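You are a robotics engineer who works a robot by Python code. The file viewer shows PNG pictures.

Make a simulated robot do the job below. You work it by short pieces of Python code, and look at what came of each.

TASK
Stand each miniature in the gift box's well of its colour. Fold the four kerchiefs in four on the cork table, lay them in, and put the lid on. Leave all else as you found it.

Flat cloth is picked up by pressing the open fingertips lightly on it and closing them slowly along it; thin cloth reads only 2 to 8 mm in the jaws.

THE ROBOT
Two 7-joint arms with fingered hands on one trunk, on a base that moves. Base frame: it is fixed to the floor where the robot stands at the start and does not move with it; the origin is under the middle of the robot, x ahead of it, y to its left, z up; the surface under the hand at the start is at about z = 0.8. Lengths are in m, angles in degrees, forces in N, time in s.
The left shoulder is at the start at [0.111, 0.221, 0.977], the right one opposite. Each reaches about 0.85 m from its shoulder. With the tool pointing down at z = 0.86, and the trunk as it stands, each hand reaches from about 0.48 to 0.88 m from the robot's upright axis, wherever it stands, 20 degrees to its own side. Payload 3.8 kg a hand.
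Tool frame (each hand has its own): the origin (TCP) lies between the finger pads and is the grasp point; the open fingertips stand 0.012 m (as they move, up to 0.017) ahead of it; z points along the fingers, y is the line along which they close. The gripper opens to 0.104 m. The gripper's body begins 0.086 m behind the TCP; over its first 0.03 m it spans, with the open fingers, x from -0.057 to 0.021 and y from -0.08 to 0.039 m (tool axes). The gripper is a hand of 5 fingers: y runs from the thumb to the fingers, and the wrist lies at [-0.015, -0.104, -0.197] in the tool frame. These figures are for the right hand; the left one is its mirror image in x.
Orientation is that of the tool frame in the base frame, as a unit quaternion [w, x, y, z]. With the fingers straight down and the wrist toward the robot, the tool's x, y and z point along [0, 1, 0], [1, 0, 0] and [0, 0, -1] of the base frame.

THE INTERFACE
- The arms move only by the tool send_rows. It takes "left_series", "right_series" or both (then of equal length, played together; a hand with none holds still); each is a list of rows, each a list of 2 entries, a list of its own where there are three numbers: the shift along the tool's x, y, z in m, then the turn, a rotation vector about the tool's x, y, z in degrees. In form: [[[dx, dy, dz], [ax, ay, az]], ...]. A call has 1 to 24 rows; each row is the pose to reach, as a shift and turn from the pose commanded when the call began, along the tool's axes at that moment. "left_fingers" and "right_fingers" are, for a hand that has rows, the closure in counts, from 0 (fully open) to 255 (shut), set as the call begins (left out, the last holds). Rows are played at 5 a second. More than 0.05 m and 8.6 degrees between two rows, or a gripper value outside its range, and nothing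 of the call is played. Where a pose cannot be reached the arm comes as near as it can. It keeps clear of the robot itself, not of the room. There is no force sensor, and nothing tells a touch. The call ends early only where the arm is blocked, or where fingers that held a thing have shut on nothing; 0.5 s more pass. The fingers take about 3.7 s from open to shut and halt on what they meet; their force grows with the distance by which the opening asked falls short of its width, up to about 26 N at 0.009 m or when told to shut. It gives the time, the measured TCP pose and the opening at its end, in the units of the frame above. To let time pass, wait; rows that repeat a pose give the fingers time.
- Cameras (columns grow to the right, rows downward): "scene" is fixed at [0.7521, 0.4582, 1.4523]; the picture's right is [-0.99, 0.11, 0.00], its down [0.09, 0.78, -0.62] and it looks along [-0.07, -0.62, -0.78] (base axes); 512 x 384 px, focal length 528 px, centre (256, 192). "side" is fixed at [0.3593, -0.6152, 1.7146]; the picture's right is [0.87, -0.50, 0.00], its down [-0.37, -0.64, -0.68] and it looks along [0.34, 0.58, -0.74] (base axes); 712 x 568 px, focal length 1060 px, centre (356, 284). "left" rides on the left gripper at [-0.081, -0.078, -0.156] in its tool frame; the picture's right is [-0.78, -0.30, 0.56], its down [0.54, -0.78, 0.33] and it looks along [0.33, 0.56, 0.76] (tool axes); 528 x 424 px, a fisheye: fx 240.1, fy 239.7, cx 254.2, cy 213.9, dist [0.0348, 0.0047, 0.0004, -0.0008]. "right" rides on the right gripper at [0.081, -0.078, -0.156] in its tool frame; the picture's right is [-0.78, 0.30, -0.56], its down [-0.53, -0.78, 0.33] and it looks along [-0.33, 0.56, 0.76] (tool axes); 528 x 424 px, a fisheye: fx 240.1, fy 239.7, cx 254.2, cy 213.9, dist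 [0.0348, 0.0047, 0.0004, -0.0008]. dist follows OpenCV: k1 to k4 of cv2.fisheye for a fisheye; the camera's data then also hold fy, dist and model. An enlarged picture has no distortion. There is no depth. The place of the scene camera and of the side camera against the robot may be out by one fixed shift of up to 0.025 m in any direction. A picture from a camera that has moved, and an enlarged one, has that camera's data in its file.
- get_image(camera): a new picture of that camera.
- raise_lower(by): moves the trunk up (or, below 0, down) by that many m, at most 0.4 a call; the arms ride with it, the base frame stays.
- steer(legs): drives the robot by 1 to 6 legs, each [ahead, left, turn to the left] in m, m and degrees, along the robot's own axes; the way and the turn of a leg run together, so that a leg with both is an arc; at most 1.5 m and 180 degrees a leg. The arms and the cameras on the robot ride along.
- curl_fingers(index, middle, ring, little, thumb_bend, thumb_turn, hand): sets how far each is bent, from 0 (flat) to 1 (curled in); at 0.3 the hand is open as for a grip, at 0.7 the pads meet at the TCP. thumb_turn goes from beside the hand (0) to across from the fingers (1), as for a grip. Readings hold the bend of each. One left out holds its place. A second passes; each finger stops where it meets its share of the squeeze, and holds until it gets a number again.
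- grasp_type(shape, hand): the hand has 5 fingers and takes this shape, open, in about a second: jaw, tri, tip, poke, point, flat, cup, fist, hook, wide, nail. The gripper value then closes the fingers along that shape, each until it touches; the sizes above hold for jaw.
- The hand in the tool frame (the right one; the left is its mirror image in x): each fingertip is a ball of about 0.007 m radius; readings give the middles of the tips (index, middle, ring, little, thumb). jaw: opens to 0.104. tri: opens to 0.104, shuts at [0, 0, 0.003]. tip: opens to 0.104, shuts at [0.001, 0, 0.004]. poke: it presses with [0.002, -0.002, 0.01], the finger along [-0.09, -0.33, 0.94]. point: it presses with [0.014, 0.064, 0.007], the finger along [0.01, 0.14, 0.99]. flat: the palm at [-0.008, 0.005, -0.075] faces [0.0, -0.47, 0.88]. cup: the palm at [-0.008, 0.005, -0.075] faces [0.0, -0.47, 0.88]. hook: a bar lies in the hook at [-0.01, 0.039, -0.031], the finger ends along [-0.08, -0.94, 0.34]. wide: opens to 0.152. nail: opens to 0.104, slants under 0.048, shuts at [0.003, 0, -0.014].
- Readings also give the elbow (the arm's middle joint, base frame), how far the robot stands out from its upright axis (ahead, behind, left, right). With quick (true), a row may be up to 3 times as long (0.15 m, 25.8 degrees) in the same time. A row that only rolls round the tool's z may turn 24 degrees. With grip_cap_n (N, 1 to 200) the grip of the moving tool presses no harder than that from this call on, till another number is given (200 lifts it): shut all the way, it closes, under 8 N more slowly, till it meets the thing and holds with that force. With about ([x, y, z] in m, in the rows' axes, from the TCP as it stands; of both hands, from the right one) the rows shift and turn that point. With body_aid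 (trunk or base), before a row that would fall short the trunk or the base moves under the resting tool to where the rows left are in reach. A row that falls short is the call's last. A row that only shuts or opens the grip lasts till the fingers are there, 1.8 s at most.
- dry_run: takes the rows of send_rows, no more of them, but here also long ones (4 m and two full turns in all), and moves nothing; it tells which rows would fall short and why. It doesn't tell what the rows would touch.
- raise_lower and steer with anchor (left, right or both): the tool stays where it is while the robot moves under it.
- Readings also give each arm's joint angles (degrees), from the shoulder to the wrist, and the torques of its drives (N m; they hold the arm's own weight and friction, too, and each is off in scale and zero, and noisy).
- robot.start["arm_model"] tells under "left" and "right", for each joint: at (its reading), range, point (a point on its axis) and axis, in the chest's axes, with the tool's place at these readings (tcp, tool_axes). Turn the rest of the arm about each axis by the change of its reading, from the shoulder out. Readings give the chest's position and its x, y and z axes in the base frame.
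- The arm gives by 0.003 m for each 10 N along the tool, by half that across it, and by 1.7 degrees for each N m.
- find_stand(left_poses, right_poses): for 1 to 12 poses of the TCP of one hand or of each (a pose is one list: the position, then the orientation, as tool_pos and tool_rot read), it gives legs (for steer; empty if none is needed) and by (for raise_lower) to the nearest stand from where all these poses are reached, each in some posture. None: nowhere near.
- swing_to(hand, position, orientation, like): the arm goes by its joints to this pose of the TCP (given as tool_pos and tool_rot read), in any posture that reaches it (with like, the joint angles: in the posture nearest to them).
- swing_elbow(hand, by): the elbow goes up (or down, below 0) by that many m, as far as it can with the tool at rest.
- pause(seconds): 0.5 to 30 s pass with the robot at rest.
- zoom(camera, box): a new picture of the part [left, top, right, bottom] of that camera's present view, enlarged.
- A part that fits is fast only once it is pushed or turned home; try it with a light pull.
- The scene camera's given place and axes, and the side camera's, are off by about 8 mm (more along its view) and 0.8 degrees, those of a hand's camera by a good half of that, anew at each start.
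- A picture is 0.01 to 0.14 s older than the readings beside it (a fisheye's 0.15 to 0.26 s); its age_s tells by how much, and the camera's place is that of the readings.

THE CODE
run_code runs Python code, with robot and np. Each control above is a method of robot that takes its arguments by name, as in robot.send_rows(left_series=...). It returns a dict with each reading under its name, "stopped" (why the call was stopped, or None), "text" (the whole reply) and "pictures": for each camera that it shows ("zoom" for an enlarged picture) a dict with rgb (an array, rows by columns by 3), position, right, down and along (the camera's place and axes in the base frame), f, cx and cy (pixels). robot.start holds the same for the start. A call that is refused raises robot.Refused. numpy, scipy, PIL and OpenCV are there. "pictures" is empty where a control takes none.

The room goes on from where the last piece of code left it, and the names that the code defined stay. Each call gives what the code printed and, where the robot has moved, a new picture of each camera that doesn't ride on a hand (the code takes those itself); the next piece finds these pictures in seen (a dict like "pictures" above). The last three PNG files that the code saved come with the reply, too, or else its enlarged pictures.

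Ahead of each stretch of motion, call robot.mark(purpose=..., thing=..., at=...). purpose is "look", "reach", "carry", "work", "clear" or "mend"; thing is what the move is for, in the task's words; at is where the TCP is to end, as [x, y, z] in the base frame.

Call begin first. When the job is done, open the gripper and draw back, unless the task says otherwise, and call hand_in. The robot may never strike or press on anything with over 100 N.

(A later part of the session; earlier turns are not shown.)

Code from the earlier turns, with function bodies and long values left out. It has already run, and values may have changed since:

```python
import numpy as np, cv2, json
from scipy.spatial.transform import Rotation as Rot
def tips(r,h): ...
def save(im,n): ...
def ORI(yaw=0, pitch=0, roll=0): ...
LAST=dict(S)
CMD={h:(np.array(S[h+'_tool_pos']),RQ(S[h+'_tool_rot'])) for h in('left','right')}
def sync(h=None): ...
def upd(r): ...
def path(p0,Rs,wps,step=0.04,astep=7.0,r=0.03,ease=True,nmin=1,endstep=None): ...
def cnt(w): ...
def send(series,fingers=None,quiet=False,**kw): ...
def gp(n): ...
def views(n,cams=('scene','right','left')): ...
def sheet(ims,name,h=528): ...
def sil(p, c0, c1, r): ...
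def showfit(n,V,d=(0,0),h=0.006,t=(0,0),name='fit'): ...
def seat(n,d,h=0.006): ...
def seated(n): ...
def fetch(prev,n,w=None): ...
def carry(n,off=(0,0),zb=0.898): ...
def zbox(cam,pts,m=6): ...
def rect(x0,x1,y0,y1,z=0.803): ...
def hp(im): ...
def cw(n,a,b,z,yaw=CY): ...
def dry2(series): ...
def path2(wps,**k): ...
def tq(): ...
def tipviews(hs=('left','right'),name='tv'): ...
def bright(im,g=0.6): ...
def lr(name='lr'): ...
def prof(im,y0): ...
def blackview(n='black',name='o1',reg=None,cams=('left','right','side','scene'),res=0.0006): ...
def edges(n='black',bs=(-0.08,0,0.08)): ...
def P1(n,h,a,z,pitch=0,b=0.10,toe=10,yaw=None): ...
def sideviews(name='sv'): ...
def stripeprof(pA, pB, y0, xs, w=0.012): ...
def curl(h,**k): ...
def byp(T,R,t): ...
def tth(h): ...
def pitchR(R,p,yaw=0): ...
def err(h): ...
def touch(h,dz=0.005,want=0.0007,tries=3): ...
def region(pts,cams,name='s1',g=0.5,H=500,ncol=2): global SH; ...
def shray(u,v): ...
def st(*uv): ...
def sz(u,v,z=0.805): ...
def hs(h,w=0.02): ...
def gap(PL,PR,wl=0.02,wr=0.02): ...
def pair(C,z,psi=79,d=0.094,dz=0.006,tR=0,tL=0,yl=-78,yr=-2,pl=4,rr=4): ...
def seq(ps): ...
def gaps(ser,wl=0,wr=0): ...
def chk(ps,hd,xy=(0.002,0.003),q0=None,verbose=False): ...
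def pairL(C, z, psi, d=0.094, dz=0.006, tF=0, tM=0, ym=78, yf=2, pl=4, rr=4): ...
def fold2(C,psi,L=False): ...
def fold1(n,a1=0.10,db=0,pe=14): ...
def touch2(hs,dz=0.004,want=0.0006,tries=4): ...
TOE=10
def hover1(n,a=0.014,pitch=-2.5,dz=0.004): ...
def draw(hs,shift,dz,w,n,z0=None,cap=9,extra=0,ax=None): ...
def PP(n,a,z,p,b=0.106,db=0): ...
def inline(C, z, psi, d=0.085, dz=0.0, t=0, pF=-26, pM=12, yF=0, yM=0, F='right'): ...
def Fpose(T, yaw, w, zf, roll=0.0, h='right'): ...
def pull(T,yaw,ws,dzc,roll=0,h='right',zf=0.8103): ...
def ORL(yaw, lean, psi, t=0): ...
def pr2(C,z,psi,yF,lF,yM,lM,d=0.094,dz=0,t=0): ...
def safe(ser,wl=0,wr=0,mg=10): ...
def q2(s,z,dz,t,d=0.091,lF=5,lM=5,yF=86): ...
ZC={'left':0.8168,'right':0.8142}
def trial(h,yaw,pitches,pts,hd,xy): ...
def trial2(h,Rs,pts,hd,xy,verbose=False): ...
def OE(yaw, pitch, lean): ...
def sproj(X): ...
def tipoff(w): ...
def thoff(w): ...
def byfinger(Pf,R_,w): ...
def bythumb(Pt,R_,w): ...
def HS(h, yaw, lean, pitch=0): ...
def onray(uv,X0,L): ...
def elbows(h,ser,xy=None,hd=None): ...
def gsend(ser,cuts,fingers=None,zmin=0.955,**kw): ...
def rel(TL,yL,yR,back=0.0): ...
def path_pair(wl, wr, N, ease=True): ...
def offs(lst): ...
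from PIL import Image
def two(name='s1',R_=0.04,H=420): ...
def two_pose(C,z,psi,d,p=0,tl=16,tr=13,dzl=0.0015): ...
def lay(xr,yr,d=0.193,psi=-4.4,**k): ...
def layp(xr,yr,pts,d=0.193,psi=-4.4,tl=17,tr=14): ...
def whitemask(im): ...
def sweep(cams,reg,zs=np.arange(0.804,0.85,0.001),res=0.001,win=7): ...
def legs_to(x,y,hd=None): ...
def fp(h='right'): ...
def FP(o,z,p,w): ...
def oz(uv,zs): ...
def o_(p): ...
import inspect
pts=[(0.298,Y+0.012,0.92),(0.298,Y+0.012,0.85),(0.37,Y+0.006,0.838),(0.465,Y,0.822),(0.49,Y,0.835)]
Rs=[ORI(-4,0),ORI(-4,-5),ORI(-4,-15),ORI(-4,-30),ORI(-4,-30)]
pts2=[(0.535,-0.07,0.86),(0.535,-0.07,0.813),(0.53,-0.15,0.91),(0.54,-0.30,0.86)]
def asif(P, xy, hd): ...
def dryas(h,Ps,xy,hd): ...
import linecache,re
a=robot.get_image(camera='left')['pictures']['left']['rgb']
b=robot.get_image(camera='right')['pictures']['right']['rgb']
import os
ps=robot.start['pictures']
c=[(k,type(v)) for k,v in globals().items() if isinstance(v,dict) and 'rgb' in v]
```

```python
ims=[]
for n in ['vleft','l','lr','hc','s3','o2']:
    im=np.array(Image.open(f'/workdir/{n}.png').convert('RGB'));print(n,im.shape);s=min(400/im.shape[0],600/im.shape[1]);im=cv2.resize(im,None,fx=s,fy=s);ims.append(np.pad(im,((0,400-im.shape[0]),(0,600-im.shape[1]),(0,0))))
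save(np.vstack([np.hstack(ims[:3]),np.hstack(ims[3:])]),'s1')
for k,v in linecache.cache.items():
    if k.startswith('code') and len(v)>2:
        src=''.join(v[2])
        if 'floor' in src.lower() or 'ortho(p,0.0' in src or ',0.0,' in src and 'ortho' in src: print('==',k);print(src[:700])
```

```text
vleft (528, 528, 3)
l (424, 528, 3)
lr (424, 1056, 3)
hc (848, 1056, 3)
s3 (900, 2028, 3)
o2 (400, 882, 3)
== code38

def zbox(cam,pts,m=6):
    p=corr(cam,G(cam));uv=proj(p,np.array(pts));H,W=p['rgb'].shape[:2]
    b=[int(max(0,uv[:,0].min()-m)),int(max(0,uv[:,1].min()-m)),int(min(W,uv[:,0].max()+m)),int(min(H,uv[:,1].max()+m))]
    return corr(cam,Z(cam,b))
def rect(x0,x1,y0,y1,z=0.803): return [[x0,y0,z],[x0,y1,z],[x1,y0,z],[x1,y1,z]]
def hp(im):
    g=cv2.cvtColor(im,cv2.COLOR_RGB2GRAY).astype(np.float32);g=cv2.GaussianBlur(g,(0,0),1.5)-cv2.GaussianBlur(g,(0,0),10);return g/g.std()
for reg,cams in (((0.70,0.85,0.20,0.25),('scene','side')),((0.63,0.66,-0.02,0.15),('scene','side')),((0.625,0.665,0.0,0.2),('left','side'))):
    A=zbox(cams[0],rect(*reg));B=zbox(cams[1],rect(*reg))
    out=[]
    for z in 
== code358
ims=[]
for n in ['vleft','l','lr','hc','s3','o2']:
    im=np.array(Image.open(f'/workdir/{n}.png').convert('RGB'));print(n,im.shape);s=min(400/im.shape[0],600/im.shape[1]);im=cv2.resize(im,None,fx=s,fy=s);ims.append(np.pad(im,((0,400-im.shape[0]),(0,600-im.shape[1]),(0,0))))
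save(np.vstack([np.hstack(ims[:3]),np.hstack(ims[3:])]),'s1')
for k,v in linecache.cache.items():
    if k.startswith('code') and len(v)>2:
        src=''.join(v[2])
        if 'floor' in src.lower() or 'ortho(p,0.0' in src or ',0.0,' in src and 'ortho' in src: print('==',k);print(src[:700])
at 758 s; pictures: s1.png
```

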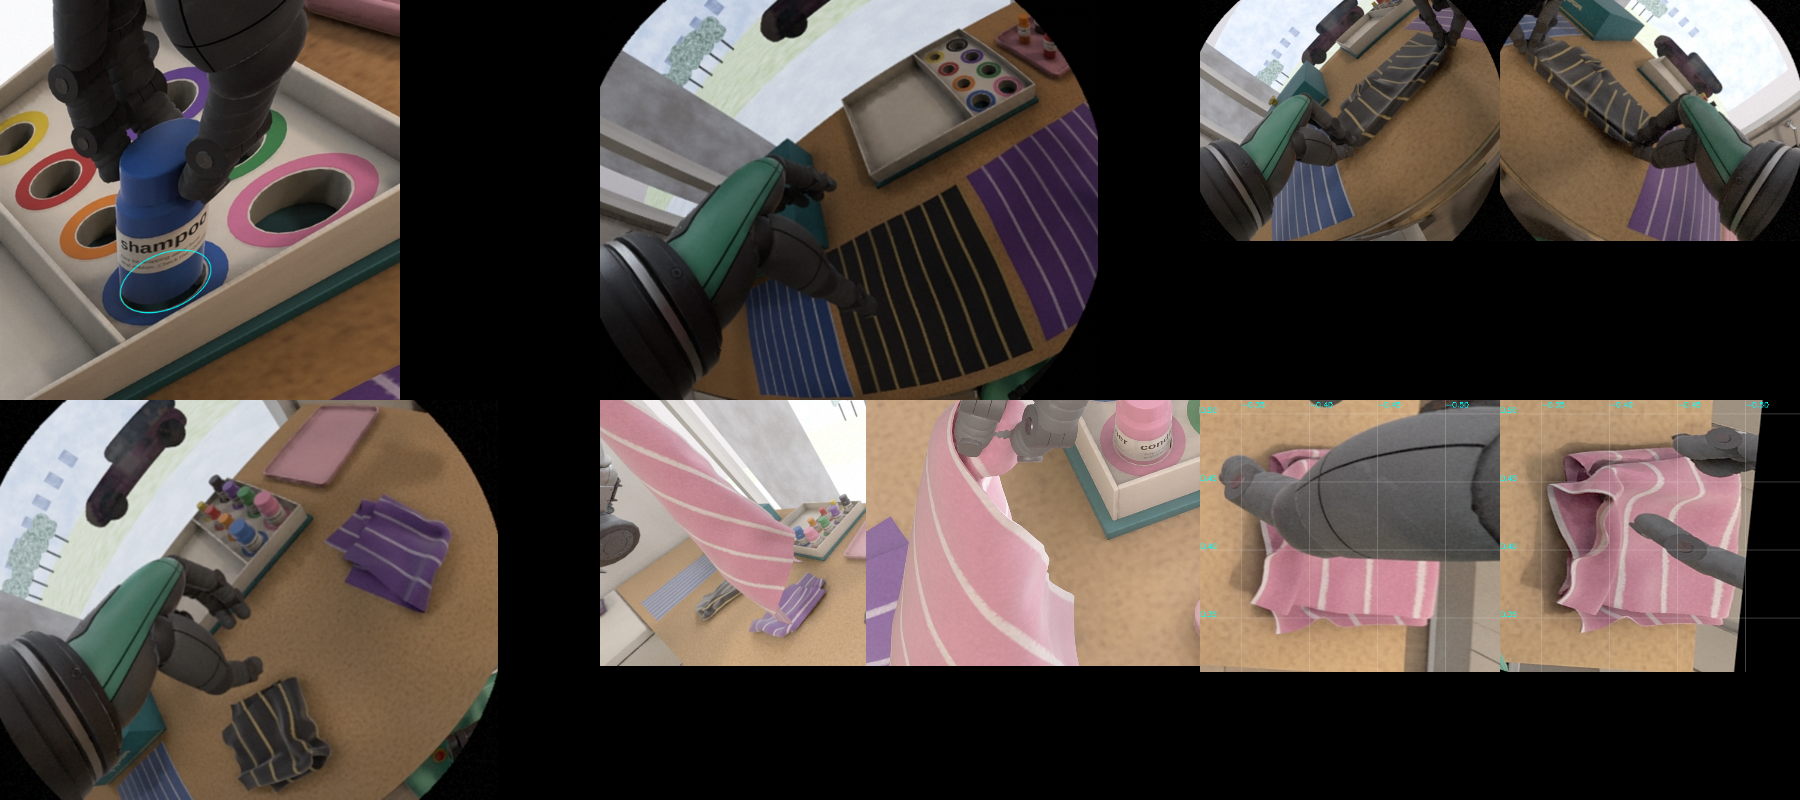

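```python
def arc_to(x,y,hd):
    x0,y0,h0=LAST['robot x, y, heading'];th=np.radians(hd-h0);c,s=np.cos(np.radians(h0)),np.sin(np.radians(h0));d=np.array([c*(x-x0)+s*(y-y0),-s*(x-x0)+c*(y-y0)])
    if abs(th)>1e-4:
        V=np.array([[np.sin(th),-(1-np.cos(th))],[1-np.cos(th),np.sin(th)]])/th;d=np.linalg.solve(V,d)
    return [float(d[0]),float(d[1]),float(hd-h0)]
xy,hd=(-0.14,0.02),2
print(dryas('right',list(zip(pts,Rs)),xy,hd),trial2('right',Rs,pts,hd,xy),trial2('right',[ORI(-90,0),ORI(-90,0),ORI(-50,0),ORI(0,0)],pts2,hd,xy))
P=asif((np.array([0.305,0.02,0.925]),ORI(-6,0)),xy,hd)
rows=path(*CMD['right'],[P],step=0.03,astep=6)
print(len(rows),elbows('right',rows[::3]),arc_to(*xy,hd))
ok=safe({'right':rows},0.02,0.0)
if ok:
    robot.mark(purpose='carry',thing='pink kerchief',at=[0.465,0.016,0.822])
    r=send({'right':rows})
    if not r['stopped']:
        r=upd(robot.steer(legs=[arc_to(*xy,hd)]));sync();print(r['stopped'],LAST['robot x, y, heading'],CMD['right'][0],CMD['left'][0])
c=CMD['right'][0]
region(rect(c[0]-0.06,c[0]+0.06,c[1]-0.08,c[1]+0.08,0.81)+rect(c[0]-0.06,c[0]+0.06,c[1]-0.08,c[1]+0.08,0.96),['right','left','scene','side'],'s1')
a=robot.get_image(camera='left')['pictures']['left']['rgb'];b=robot.get_image(camera='right')['pictures']['right']['rgb']
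save(bright(np.hstack([a,b])),'s2')
```

```text
['every row is in reach'] r: err 0.0 margin (17, 'j4') elbow 61-127 r: err 0.0 margin (1, 'j6') elbow 44-94
10 [(np.float64(1.096), -100, 0), (np.float64(1.106), -98, 0), (np.float64(1.115), -96, 0), (np.float64(1.123), -94, 0)] [-0.04227147676767309, 0.004287510336773827, 31.1]
gap 61 ['every row is in reach']
t=760.1 stopped=None
 right: pos [0.2803, -0.2234, 0.9249] err_mm [-0.3  0.4 -0.1] rot_err [ 0.1  0.1 -0.3] open 0.0 q [144.7, 30.1, -91.4, 125.1, 86.9, -93.9, 101.6] right joints allow a turn about the tool's z of: [110.0, -240.0]
None [-0.1409, 0.0175, 2.2] [0.3029 0.0202 0.9254] [0.3441 0.2602 0.9207]
at 763 s; pictures: scene, side, s1.png, s2.png
```

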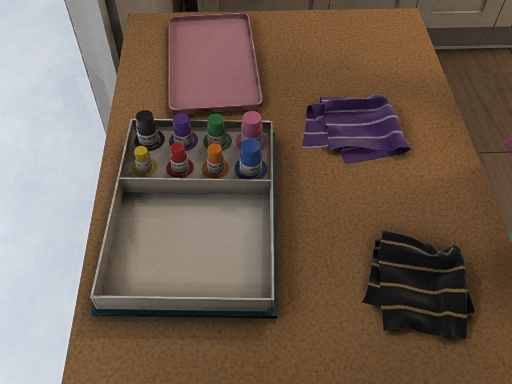

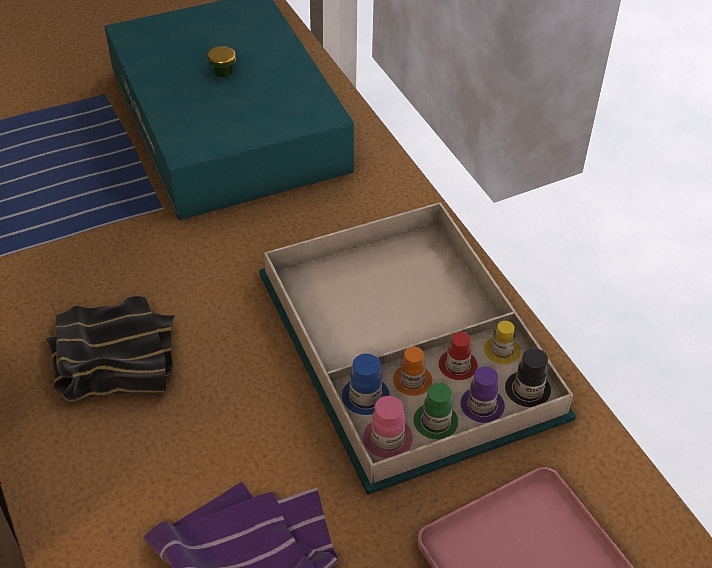

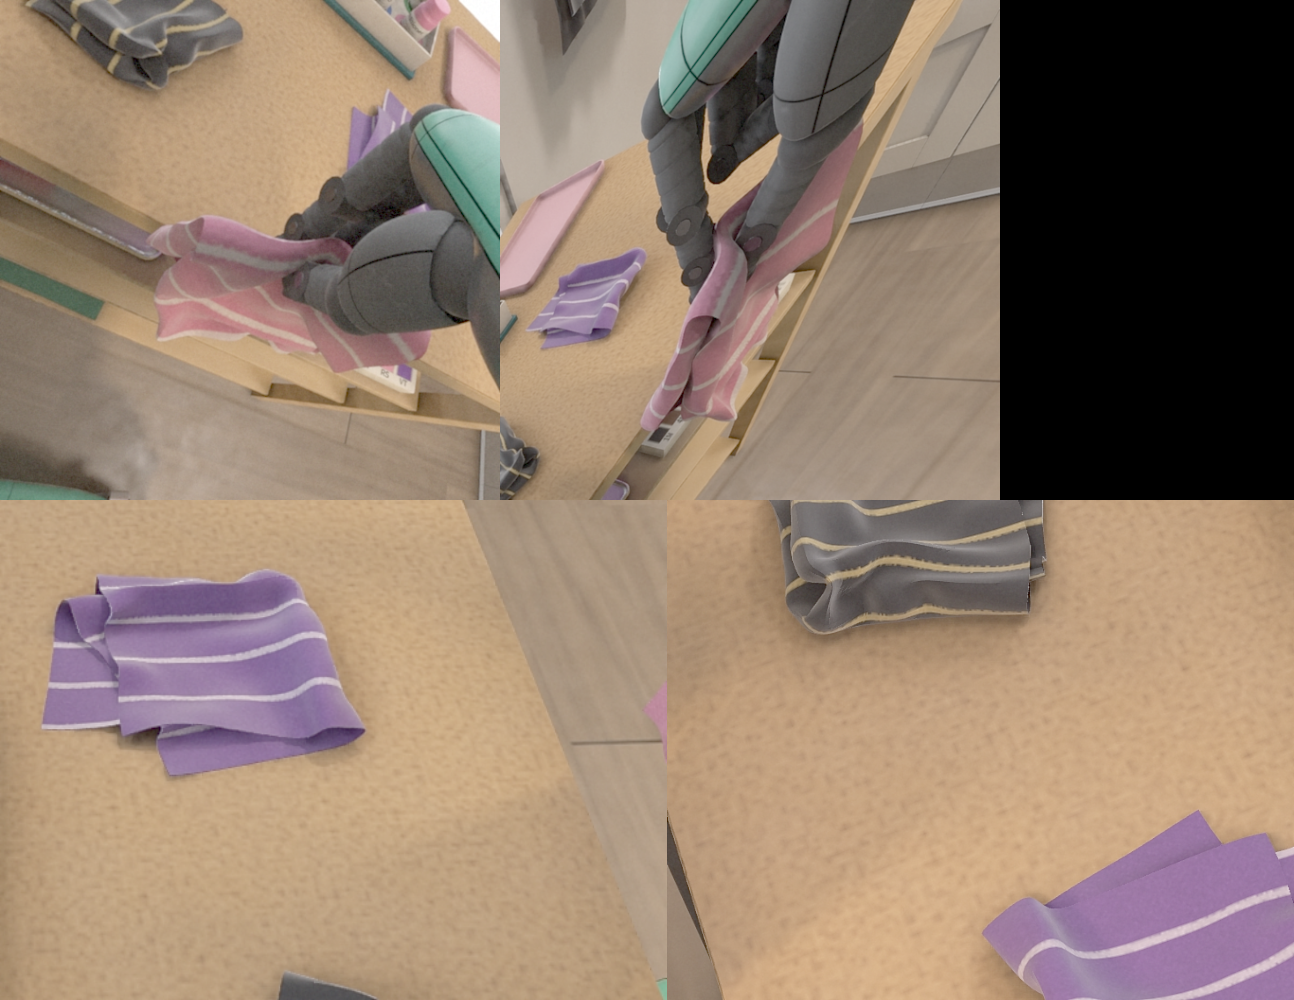

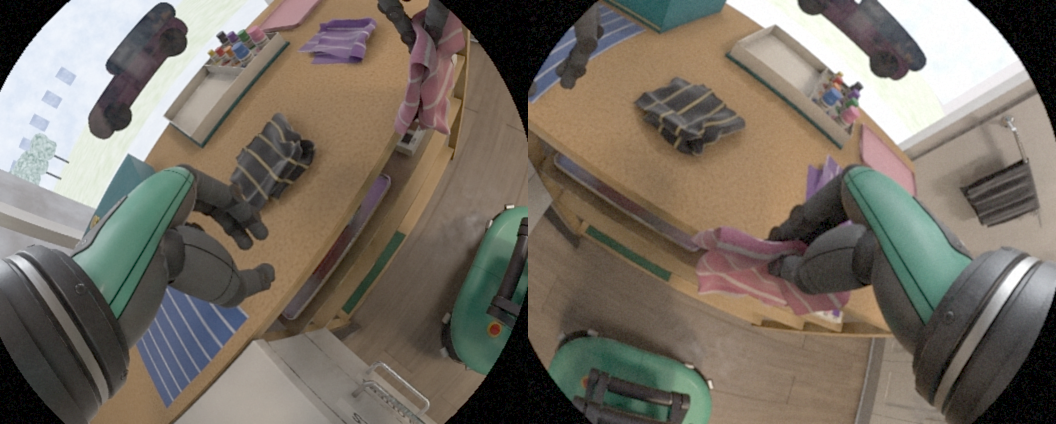

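```python
c=CMD['right'][0]
region(rect(c[0]-0.06,c[0]+0.06,c[1]-0.08,c[1]+0.08,0.81)+rect(c[0]-0.06,c[0]+0.06,c[1]-0.08,c[1]+0.08,0.96),['right','left'],'s1')
print(st((149,241),(650,429)),st((159,338),(735,420)),st((198,230),(700,320)))
```

```text
(array([0.3177, 0.0723, 0.8341]), [np.float64(2.7), np.float64(2.7)]) (array([0.2697, 0.0407, 0.8159]), [np.float64(0.7), np.float64(0.7)]) (array([0.2933, 0.0717, 0.9371]), [np.float64(0.4), np.float64(0.4)])
at 763 s; pictures: s1.png
```

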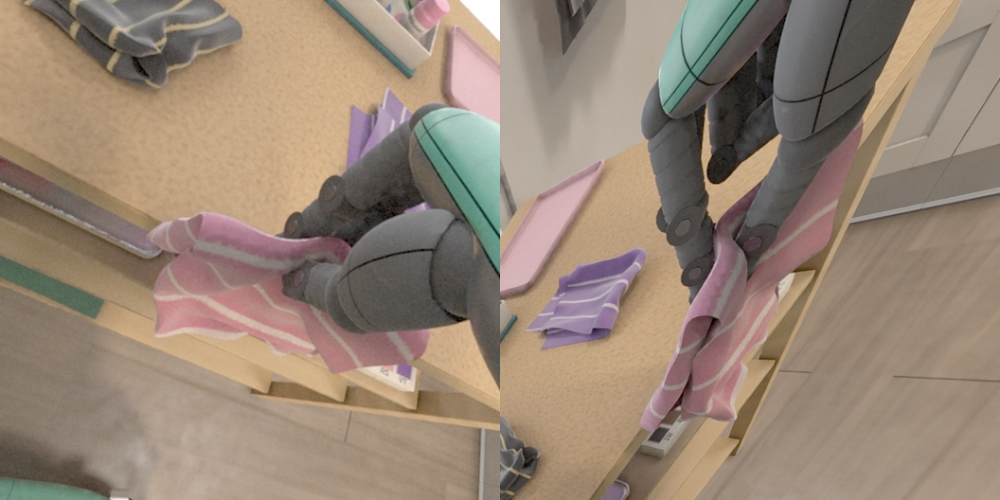

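```python
wps=[(np.array([0.302,0.026,0.852]),ORI(-5,-4)),(np.array([0.365,0.022,0.836]),ORI(-5,-14)),(np.array([0.466,0.015,0.823]),ORI(-5,-32))]
rows=path(*CMD['right'],wps,step=0.018,astep=5,r=0.02)
print(len(rows),elbows('right',rows[::3]))
if safe({'right':rows},0.02,0.0):
    robot.mark(purpose='carry',thing='pink kerchief',at=[0.466,0.015,0.823])
    r=send({'right':rows});print(np.round(tips(LAST,'right'),4))
region(rect(0.33,0.53,-0.08,0.1,0.805)+rect(0.33,0.53,-0.08,0.1,0.84),['right','left','scene','side'],'s1')
```

```text
15 [(np.float64(1.124), -93, 0), (np.float64(1.103), -89, 0), (np.float64(1.08), -85, 0), (np.float64(1.06), -83, 0), (np.float64(1.04), -86, 0)]
gap 61 ['every row is in reach']
t=766.4 stopped=None
 right: pos [0.4656, 0.0145, 0.8227] err_mm [-0.4 -0.5 -0.3] rot_err [ 0.  -0.2  0.2] open 0.0 q [122.6, 17.4, -96.7, 69.8, 97.2, -88.2, 58.5] right joints allow a turn about the tool's z of: [60.0, -100.0]
[[ 0.4661  0.0245  0.8178]
 [ 0.4654  0.003   0.8181]
 [ 0.4931 -0.0126  0.8809]
 [ 0.4939 -0.0246  0.8854]
 [ 0.4576  0.0131  0.8232]]
at 767 s; pictures: scene, side, s1.png
```

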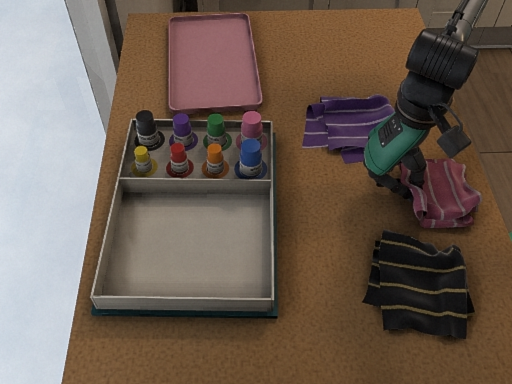

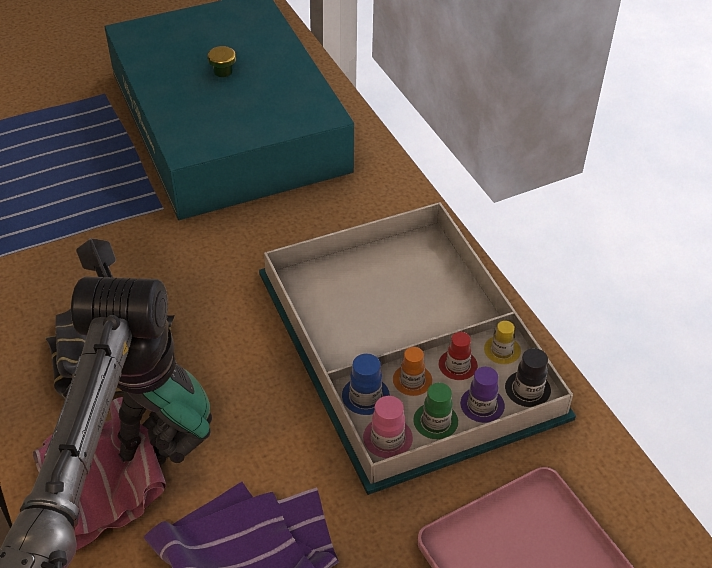

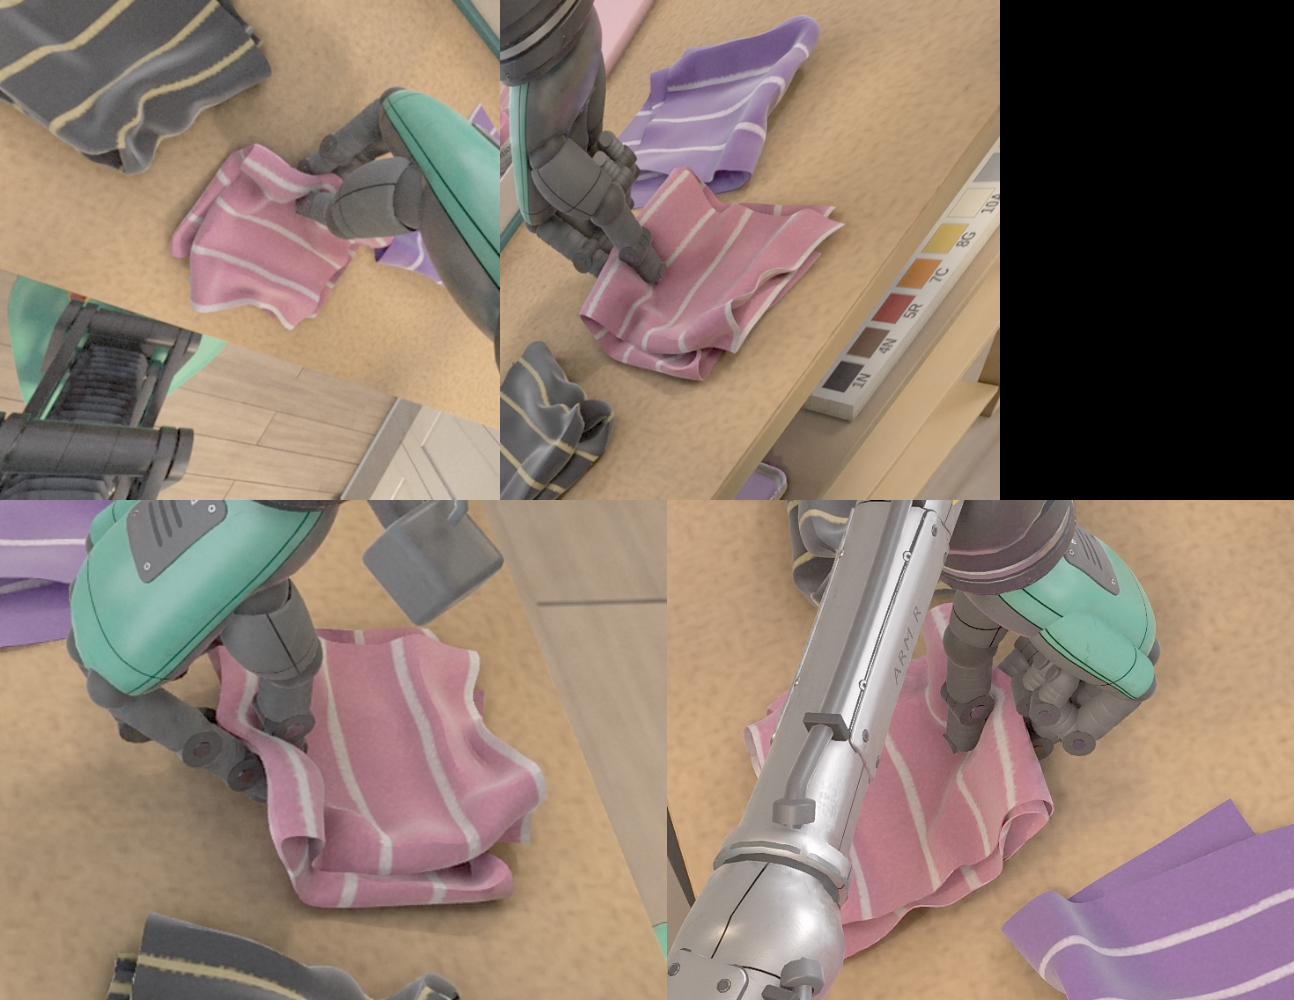

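```python
T0=CMD['right'][0]+CMD['right'][1].apply(thoff(0.0))
N=7;W=0.04
rows=[bythumb(T0+np.array([0.002,0,0.003])*k/N,ORI(-5,-32+21*min(1,k/5)),W*k/N) for k in range(1,N+1)]
print(T0,[round((p+R_.apply(tipoff(W*(k+1)/N)))[2],4) for k,(p,R_) in enumerate(rows)])
if safe({'right':rows},0.02,0.04):
    robot.mark(purpose='clear',thing='pink kerchief',at=[float(x) for x in rows[-1][0]])
    r=send({'right':rows},{'right':cnt(W)});print(np.round(tips(LAST,'right'),4))
region(rect(0.33,0.53,-0.08,0.1,0.805)+rect(0.33,0.53,-0.08,0.1,0.84),['right','left','scene','side'],'s1')
```

```text
[0.4579 0.0157 0.8251] [np.float64(0.8146), np.float64(0.814), np.float64(0.8143), np.float64(0.8155), np.float64(0.8175), np.float64(0.8168), np.float64(0.8162)]
gap 106 ['every row is in reach']
t=768.2 stopped=None
 right: pos [0.4878, 0.0135, 0.8256] err_mm [0.  0.2 0.4] rot_err [0.3 0.2 0.1] open 0.0406 q [127.2, 23.0, -101.4, 86.6, 80.9, -77.2, 72.2] right joints allow a turn about the tool's z of: [80.0, -120.0]
[[ 0.5144  0.0199  0.8167]
 [ 0.5126  0.0033  0.8166]
 [ 0.4892 -0.0123  0.8803]
 [ 0.4889 -0.0249  0.8878]
 [ 0.4598  0.0159  0.8281]]
at 768 s; pictures: scene, side, s1.png
```

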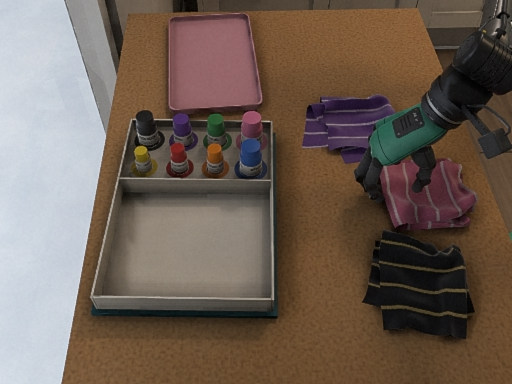

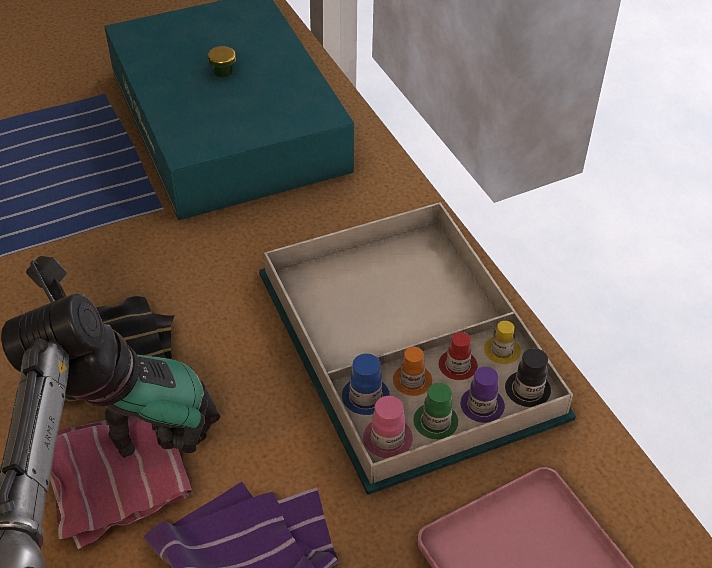

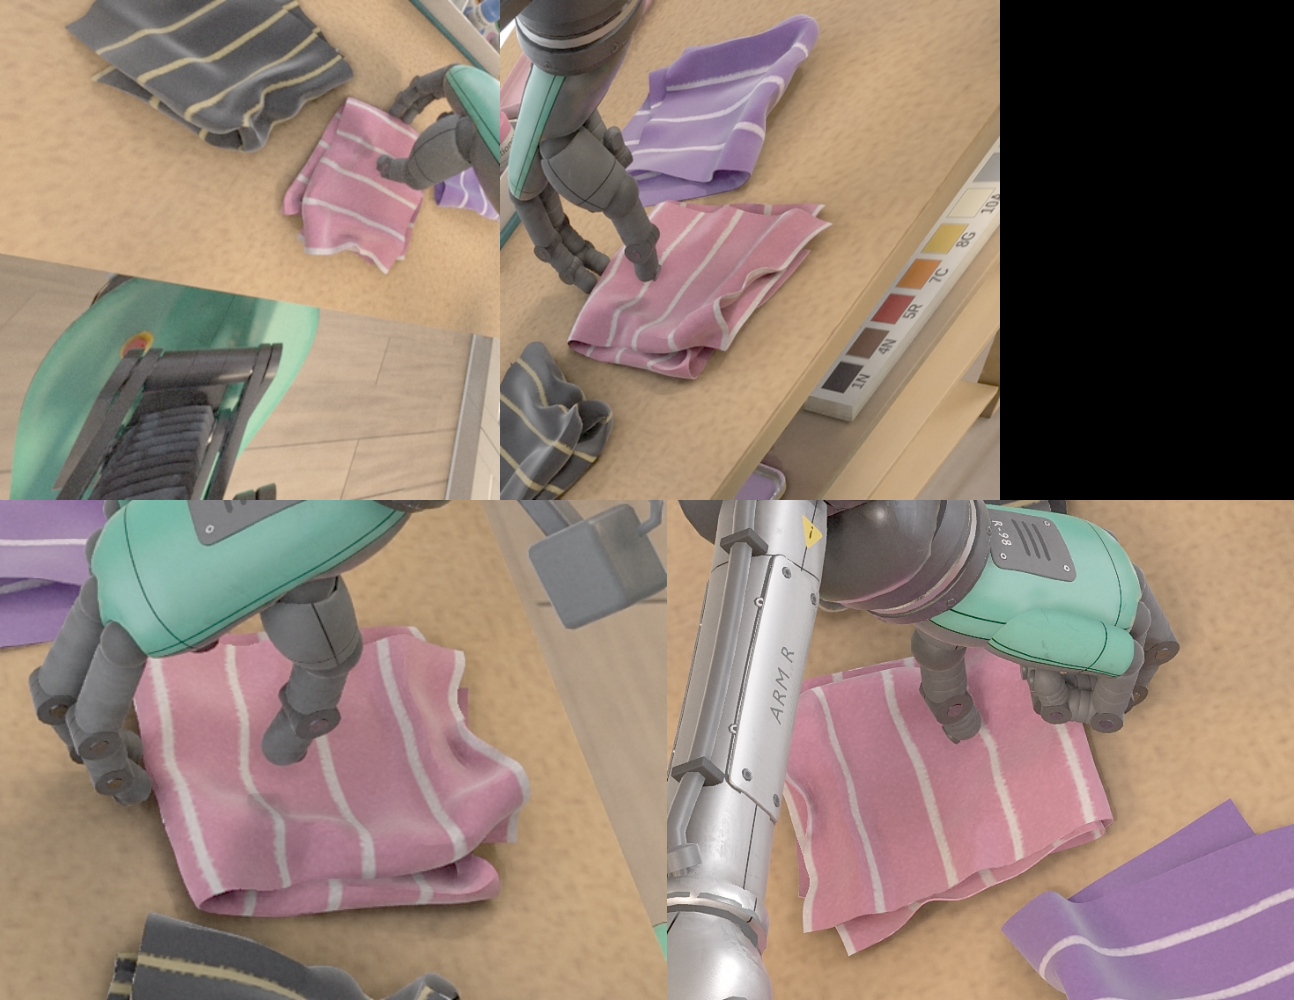

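```python
ks=sorted([k for k in linecache.cache if re.fullmatch(r'code\d+',k)],key=lambda k:int(k[4:]))
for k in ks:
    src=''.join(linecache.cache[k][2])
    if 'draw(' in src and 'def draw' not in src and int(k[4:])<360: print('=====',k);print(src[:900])
region(rect(0.43,0.62,-0.215,-0.03,0.805),['scene','side','left','right'],'s1',H=560)
```

```text
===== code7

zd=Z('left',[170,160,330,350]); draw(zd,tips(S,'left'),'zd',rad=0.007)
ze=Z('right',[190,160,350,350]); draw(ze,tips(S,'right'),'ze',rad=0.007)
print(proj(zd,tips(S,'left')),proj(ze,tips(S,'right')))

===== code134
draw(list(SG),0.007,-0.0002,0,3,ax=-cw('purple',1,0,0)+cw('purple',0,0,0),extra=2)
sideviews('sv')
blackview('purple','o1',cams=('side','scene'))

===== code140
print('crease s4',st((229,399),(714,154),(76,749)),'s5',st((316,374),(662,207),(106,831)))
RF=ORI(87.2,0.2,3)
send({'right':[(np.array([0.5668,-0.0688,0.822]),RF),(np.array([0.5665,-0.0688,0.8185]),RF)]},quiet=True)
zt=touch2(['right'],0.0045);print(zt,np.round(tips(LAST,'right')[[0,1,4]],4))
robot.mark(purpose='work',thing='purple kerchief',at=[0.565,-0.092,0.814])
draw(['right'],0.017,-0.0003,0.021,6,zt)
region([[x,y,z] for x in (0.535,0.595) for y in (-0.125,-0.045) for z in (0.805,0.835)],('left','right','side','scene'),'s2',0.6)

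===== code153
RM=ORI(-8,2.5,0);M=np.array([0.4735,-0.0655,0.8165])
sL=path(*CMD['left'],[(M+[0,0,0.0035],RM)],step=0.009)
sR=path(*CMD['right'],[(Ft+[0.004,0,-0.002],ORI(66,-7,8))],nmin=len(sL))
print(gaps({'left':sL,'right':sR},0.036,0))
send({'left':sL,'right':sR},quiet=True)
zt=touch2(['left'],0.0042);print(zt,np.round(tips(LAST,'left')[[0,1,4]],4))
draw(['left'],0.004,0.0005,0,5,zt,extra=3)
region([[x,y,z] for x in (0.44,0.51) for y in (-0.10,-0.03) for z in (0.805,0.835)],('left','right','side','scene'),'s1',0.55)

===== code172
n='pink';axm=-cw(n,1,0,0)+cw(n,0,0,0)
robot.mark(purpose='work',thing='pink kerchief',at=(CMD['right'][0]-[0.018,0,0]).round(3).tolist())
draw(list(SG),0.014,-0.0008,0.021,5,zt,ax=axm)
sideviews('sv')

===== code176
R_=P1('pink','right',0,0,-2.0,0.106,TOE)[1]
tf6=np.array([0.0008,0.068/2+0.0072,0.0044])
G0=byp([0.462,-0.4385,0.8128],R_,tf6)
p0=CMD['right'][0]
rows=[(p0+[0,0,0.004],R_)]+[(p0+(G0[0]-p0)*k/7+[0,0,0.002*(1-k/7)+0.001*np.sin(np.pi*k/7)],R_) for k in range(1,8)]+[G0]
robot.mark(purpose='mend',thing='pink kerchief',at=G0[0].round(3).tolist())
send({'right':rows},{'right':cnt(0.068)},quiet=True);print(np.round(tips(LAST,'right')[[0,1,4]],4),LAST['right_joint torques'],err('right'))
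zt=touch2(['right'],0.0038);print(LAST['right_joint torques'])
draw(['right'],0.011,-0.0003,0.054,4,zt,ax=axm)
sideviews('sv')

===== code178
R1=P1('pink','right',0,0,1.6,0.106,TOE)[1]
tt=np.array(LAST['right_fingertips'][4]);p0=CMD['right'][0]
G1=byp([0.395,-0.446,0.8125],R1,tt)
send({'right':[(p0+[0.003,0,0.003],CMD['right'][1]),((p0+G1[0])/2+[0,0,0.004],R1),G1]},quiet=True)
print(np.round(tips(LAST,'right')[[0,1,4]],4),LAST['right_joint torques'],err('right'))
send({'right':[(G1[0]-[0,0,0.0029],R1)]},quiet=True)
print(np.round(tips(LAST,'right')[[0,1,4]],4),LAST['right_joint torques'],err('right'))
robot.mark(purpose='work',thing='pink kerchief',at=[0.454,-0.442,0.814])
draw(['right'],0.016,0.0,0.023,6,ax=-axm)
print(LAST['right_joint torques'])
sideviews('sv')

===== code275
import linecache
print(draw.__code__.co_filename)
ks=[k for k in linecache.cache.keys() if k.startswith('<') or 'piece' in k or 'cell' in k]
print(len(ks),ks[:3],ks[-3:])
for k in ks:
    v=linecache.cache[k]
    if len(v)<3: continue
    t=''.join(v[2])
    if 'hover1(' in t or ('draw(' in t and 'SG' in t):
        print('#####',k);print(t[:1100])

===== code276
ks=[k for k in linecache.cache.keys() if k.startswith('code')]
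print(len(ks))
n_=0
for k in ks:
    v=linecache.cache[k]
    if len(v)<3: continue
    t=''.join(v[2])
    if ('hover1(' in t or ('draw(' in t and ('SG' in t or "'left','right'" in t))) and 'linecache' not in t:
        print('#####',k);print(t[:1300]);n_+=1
at 768 s; pictures: s1.png
```

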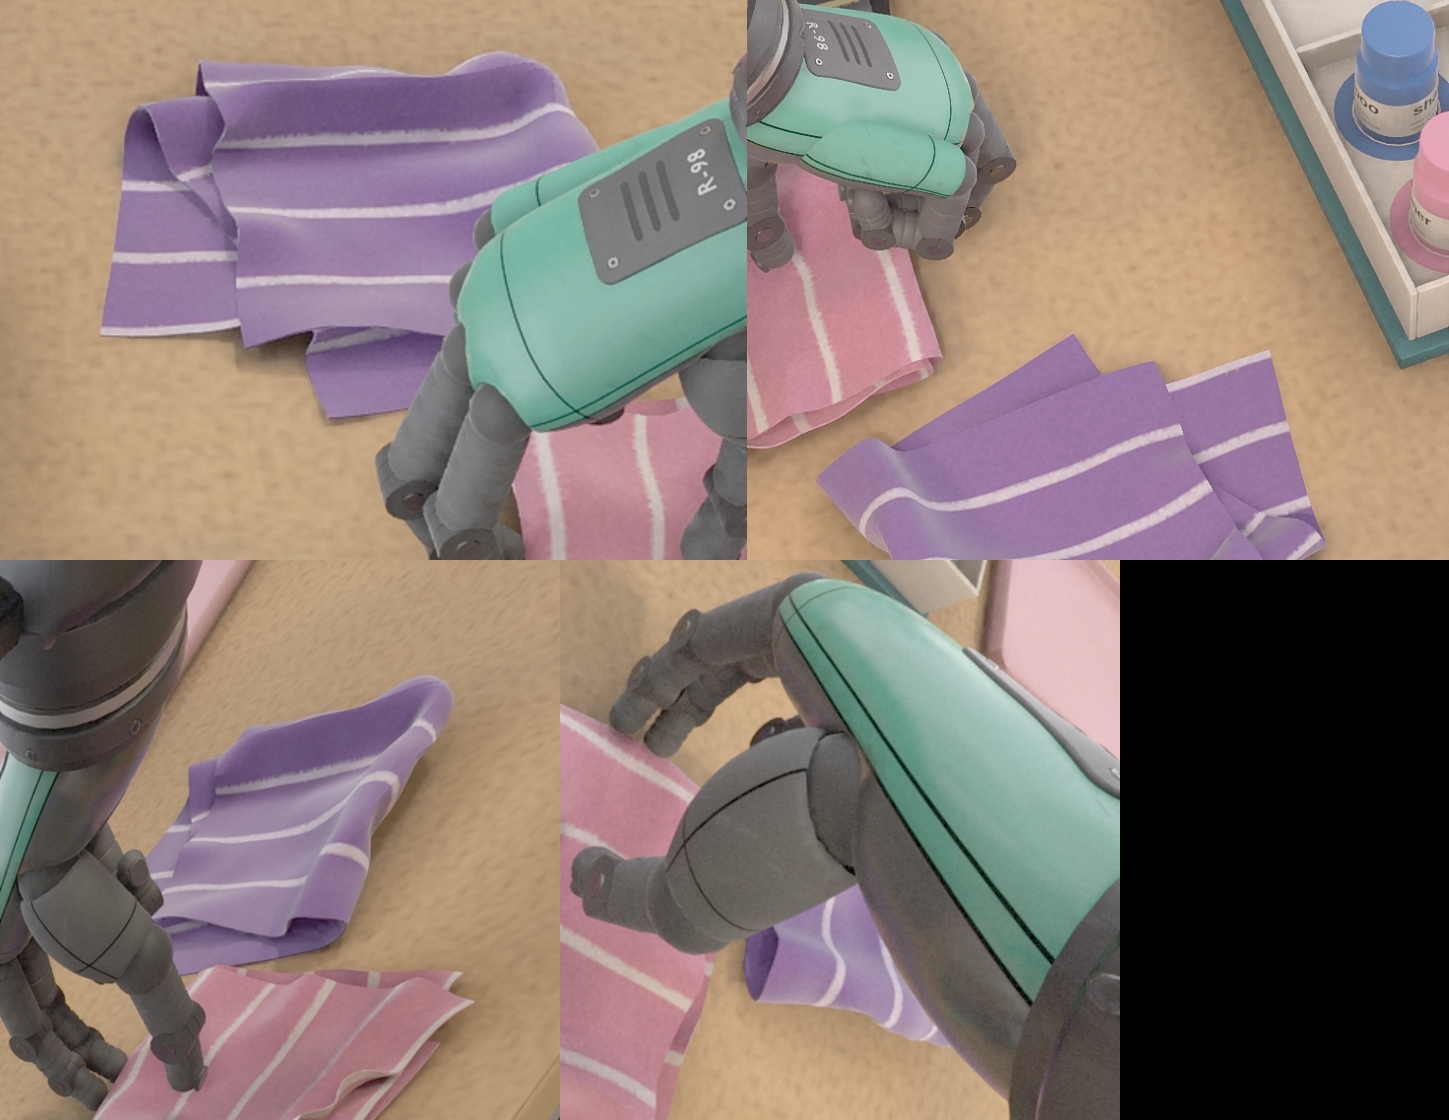

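```python
print('T2',st((329,417),(1073,335)),'T1',st((245,346),(1155,362)),'T3',st((101,334),(1270,352)))
print('T2 z',sz(329,417),sz(1073,335),'T2 far edge/stripe',sz(308,352),sz(1102,374))
print('L1 edge',sz(330,328,0.82),sz(440,335,0.82))
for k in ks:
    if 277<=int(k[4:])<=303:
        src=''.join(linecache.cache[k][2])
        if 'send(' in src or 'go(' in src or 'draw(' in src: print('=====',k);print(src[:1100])
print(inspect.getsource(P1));print(ZC,TOE)
```

```text
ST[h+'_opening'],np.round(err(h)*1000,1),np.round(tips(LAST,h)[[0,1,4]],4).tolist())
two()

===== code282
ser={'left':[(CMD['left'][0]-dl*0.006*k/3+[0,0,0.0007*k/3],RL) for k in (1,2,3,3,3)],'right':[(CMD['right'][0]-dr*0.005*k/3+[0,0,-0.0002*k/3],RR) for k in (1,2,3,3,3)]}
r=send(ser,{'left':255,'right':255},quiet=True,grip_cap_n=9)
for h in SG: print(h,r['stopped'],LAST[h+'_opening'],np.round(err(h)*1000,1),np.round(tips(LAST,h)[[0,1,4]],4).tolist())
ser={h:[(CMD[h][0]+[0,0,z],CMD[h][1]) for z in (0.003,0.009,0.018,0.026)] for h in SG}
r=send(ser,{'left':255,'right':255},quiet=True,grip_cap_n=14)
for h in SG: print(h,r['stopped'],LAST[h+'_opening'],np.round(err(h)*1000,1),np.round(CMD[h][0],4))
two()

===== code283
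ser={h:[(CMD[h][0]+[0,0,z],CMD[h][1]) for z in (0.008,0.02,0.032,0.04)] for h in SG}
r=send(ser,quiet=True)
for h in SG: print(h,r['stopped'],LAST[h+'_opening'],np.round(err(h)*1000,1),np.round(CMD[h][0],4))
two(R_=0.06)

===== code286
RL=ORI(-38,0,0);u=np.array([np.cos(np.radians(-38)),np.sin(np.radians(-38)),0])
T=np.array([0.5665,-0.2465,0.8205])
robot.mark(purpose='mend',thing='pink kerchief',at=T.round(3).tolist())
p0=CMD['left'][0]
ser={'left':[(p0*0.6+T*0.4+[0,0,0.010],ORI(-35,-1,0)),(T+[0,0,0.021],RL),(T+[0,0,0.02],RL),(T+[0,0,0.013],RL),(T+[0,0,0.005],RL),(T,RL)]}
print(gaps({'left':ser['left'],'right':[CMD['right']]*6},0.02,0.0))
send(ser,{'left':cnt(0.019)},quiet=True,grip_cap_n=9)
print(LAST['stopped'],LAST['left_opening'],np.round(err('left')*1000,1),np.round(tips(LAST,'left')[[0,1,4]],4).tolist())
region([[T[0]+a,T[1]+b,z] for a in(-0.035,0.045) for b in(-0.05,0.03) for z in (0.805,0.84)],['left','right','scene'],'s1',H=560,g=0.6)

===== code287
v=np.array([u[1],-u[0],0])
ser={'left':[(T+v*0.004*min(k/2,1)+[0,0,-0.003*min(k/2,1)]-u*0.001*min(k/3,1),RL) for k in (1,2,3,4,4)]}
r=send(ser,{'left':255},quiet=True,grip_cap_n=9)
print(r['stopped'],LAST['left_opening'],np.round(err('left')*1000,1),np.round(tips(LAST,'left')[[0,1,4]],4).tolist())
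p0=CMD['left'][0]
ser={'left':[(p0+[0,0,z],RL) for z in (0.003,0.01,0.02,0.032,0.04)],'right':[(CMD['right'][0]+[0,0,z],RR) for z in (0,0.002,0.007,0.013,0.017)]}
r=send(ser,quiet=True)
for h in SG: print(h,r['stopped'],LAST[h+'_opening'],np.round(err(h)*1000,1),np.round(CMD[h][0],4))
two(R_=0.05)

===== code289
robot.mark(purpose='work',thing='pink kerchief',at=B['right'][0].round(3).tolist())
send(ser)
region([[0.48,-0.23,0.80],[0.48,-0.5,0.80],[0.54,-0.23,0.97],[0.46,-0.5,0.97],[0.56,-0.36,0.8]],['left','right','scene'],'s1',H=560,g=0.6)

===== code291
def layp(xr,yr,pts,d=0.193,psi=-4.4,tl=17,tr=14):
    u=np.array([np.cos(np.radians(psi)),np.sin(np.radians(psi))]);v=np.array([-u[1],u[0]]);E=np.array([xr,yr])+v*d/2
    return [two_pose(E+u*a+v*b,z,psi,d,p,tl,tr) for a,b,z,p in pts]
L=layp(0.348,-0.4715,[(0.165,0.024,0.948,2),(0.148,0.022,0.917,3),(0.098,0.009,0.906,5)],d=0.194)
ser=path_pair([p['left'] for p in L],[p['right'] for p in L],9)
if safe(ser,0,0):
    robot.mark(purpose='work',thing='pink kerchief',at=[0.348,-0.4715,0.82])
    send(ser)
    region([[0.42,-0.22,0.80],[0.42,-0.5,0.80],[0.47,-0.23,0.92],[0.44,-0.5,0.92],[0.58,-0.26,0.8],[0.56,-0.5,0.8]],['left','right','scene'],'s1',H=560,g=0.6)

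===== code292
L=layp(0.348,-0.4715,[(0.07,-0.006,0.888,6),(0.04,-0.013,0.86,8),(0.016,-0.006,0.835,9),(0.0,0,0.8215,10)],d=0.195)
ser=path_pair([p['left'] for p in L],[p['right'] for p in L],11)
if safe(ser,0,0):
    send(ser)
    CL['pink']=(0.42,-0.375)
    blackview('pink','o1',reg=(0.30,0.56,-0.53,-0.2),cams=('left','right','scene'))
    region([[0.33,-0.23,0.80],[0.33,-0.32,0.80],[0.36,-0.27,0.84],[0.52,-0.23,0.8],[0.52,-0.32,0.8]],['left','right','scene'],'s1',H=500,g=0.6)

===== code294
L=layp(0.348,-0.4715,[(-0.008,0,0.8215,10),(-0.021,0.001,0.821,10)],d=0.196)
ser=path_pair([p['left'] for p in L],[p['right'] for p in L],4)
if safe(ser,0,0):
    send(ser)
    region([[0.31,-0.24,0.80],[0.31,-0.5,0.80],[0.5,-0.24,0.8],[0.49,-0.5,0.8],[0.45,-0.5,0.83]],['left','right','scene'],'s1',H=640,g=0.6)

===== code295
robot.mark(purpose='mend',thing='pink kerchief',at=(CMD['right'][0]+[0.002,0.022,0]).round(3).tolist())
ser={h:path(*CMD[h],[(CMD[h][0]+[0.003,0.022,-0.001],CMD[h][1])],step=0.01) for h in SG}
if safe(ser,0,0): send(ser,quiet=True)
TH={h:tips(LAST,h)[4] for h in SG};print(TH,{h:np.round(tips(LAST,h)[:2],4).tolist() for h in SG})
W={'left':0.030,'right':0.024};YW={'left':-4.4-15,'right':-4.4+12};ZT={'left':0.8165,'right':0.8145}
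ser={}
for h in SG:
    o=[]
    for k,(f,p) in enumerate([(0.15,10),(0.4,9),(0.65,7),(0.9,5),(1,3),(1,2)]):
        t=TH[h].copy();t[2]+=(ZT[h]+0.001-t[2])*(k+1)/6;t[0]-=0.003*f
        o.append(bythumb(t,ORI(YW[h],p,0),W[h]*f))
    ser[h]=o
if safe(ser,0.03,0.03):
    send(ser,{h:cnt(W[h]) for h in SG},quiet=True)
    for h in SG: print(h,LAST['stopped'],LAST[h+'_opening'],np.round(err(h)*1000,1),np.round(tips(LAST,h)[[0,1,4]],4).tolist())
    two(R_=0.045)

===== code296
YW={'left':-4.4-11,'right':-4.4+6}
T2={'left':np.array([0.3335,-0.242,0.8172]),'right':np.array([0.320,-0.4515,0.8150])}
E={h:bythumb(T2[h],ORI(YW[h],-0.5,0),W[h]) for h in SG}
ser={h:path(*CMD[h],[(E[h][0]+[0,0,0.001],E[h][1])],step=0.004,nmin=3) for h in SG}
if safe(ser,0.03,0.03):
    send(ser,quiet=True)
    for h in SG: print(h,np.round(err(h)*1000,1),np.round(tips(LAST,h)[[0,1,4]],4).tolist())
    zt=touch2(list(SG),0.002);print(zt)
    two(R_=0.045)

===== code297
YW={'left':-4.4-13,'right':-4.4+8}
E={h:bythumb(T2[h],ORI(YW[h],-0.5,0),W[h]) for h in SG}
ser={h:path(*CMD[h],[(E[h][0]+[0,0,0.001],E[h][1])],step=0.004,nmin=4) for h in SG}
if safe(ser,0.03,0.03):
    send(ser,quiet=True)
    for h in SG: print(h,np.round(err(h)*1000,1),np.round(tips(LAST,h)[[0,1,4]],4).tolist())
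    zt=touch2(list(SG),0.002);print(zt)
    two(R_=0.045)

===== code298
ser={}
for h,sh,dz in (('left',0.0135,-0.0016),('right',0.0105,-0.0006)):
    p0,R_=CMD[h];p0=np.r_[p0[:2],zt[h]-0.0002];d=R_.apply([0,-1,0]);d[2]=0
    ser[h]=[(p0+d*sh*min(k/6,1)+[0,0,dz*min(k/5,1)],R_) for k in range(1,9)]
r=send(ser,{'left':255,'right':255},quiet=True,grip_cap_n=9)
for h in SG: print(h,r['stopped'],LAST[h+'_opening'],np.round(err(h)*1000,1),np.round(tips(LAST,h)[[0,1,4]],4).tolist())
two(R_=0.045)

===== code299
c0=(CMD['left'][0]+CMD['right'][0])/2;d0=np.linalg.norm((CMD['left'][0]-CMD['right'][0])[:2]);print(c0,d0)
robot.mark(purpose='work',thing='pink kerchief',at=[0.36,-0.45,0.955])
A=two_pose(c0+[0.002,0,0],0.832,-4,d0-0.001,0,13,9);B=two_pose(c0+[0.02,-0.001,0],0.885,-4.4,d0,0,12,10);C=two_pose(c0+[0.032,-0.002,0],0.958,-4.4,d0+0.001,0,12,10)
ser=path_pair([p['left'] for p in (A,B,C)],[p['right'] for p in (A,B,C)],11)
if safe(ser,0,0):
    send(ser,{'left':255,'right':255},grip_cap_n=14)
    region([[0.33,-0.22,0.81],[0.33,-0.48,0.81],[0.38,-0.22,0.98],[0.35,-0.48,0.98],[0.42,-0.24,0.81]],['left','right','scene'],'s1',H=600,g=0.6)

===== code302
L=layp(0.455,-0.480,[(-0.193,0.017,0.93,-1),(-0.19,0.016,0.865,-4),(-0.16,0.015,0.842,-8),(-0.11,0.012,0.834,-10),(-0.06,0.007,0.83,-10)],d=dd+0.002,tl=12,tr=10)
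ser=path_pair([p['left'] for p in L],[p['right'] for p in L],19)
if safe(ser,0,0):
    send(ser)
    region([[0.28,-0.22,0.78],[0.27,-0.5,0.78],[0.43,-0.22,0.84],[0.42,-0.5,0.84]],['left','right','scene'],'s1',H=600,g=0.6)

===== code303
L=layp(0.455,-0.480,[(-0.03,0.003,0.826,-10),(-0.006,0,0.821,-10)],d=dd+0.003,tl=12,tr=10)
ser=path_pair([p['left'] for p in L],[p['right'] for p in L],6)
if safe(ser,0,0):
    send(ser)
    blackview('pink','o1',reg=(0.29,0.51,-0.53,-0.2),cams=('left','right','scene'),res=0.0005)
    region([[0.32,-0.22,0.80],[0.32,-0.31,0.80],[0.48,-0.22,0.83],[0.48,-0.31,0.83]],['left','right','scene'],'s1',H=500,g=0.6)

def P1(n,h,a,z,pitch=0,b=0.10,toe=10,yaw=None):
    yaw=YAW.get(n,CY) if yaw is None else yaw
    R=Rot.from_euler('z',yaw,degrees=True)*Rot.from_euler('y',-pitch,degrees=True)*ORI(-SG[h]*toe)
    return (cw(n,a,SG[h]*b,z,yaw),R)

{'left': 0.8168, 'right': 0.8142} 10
at 768 s; pictures: none, as the robot has not moved
```

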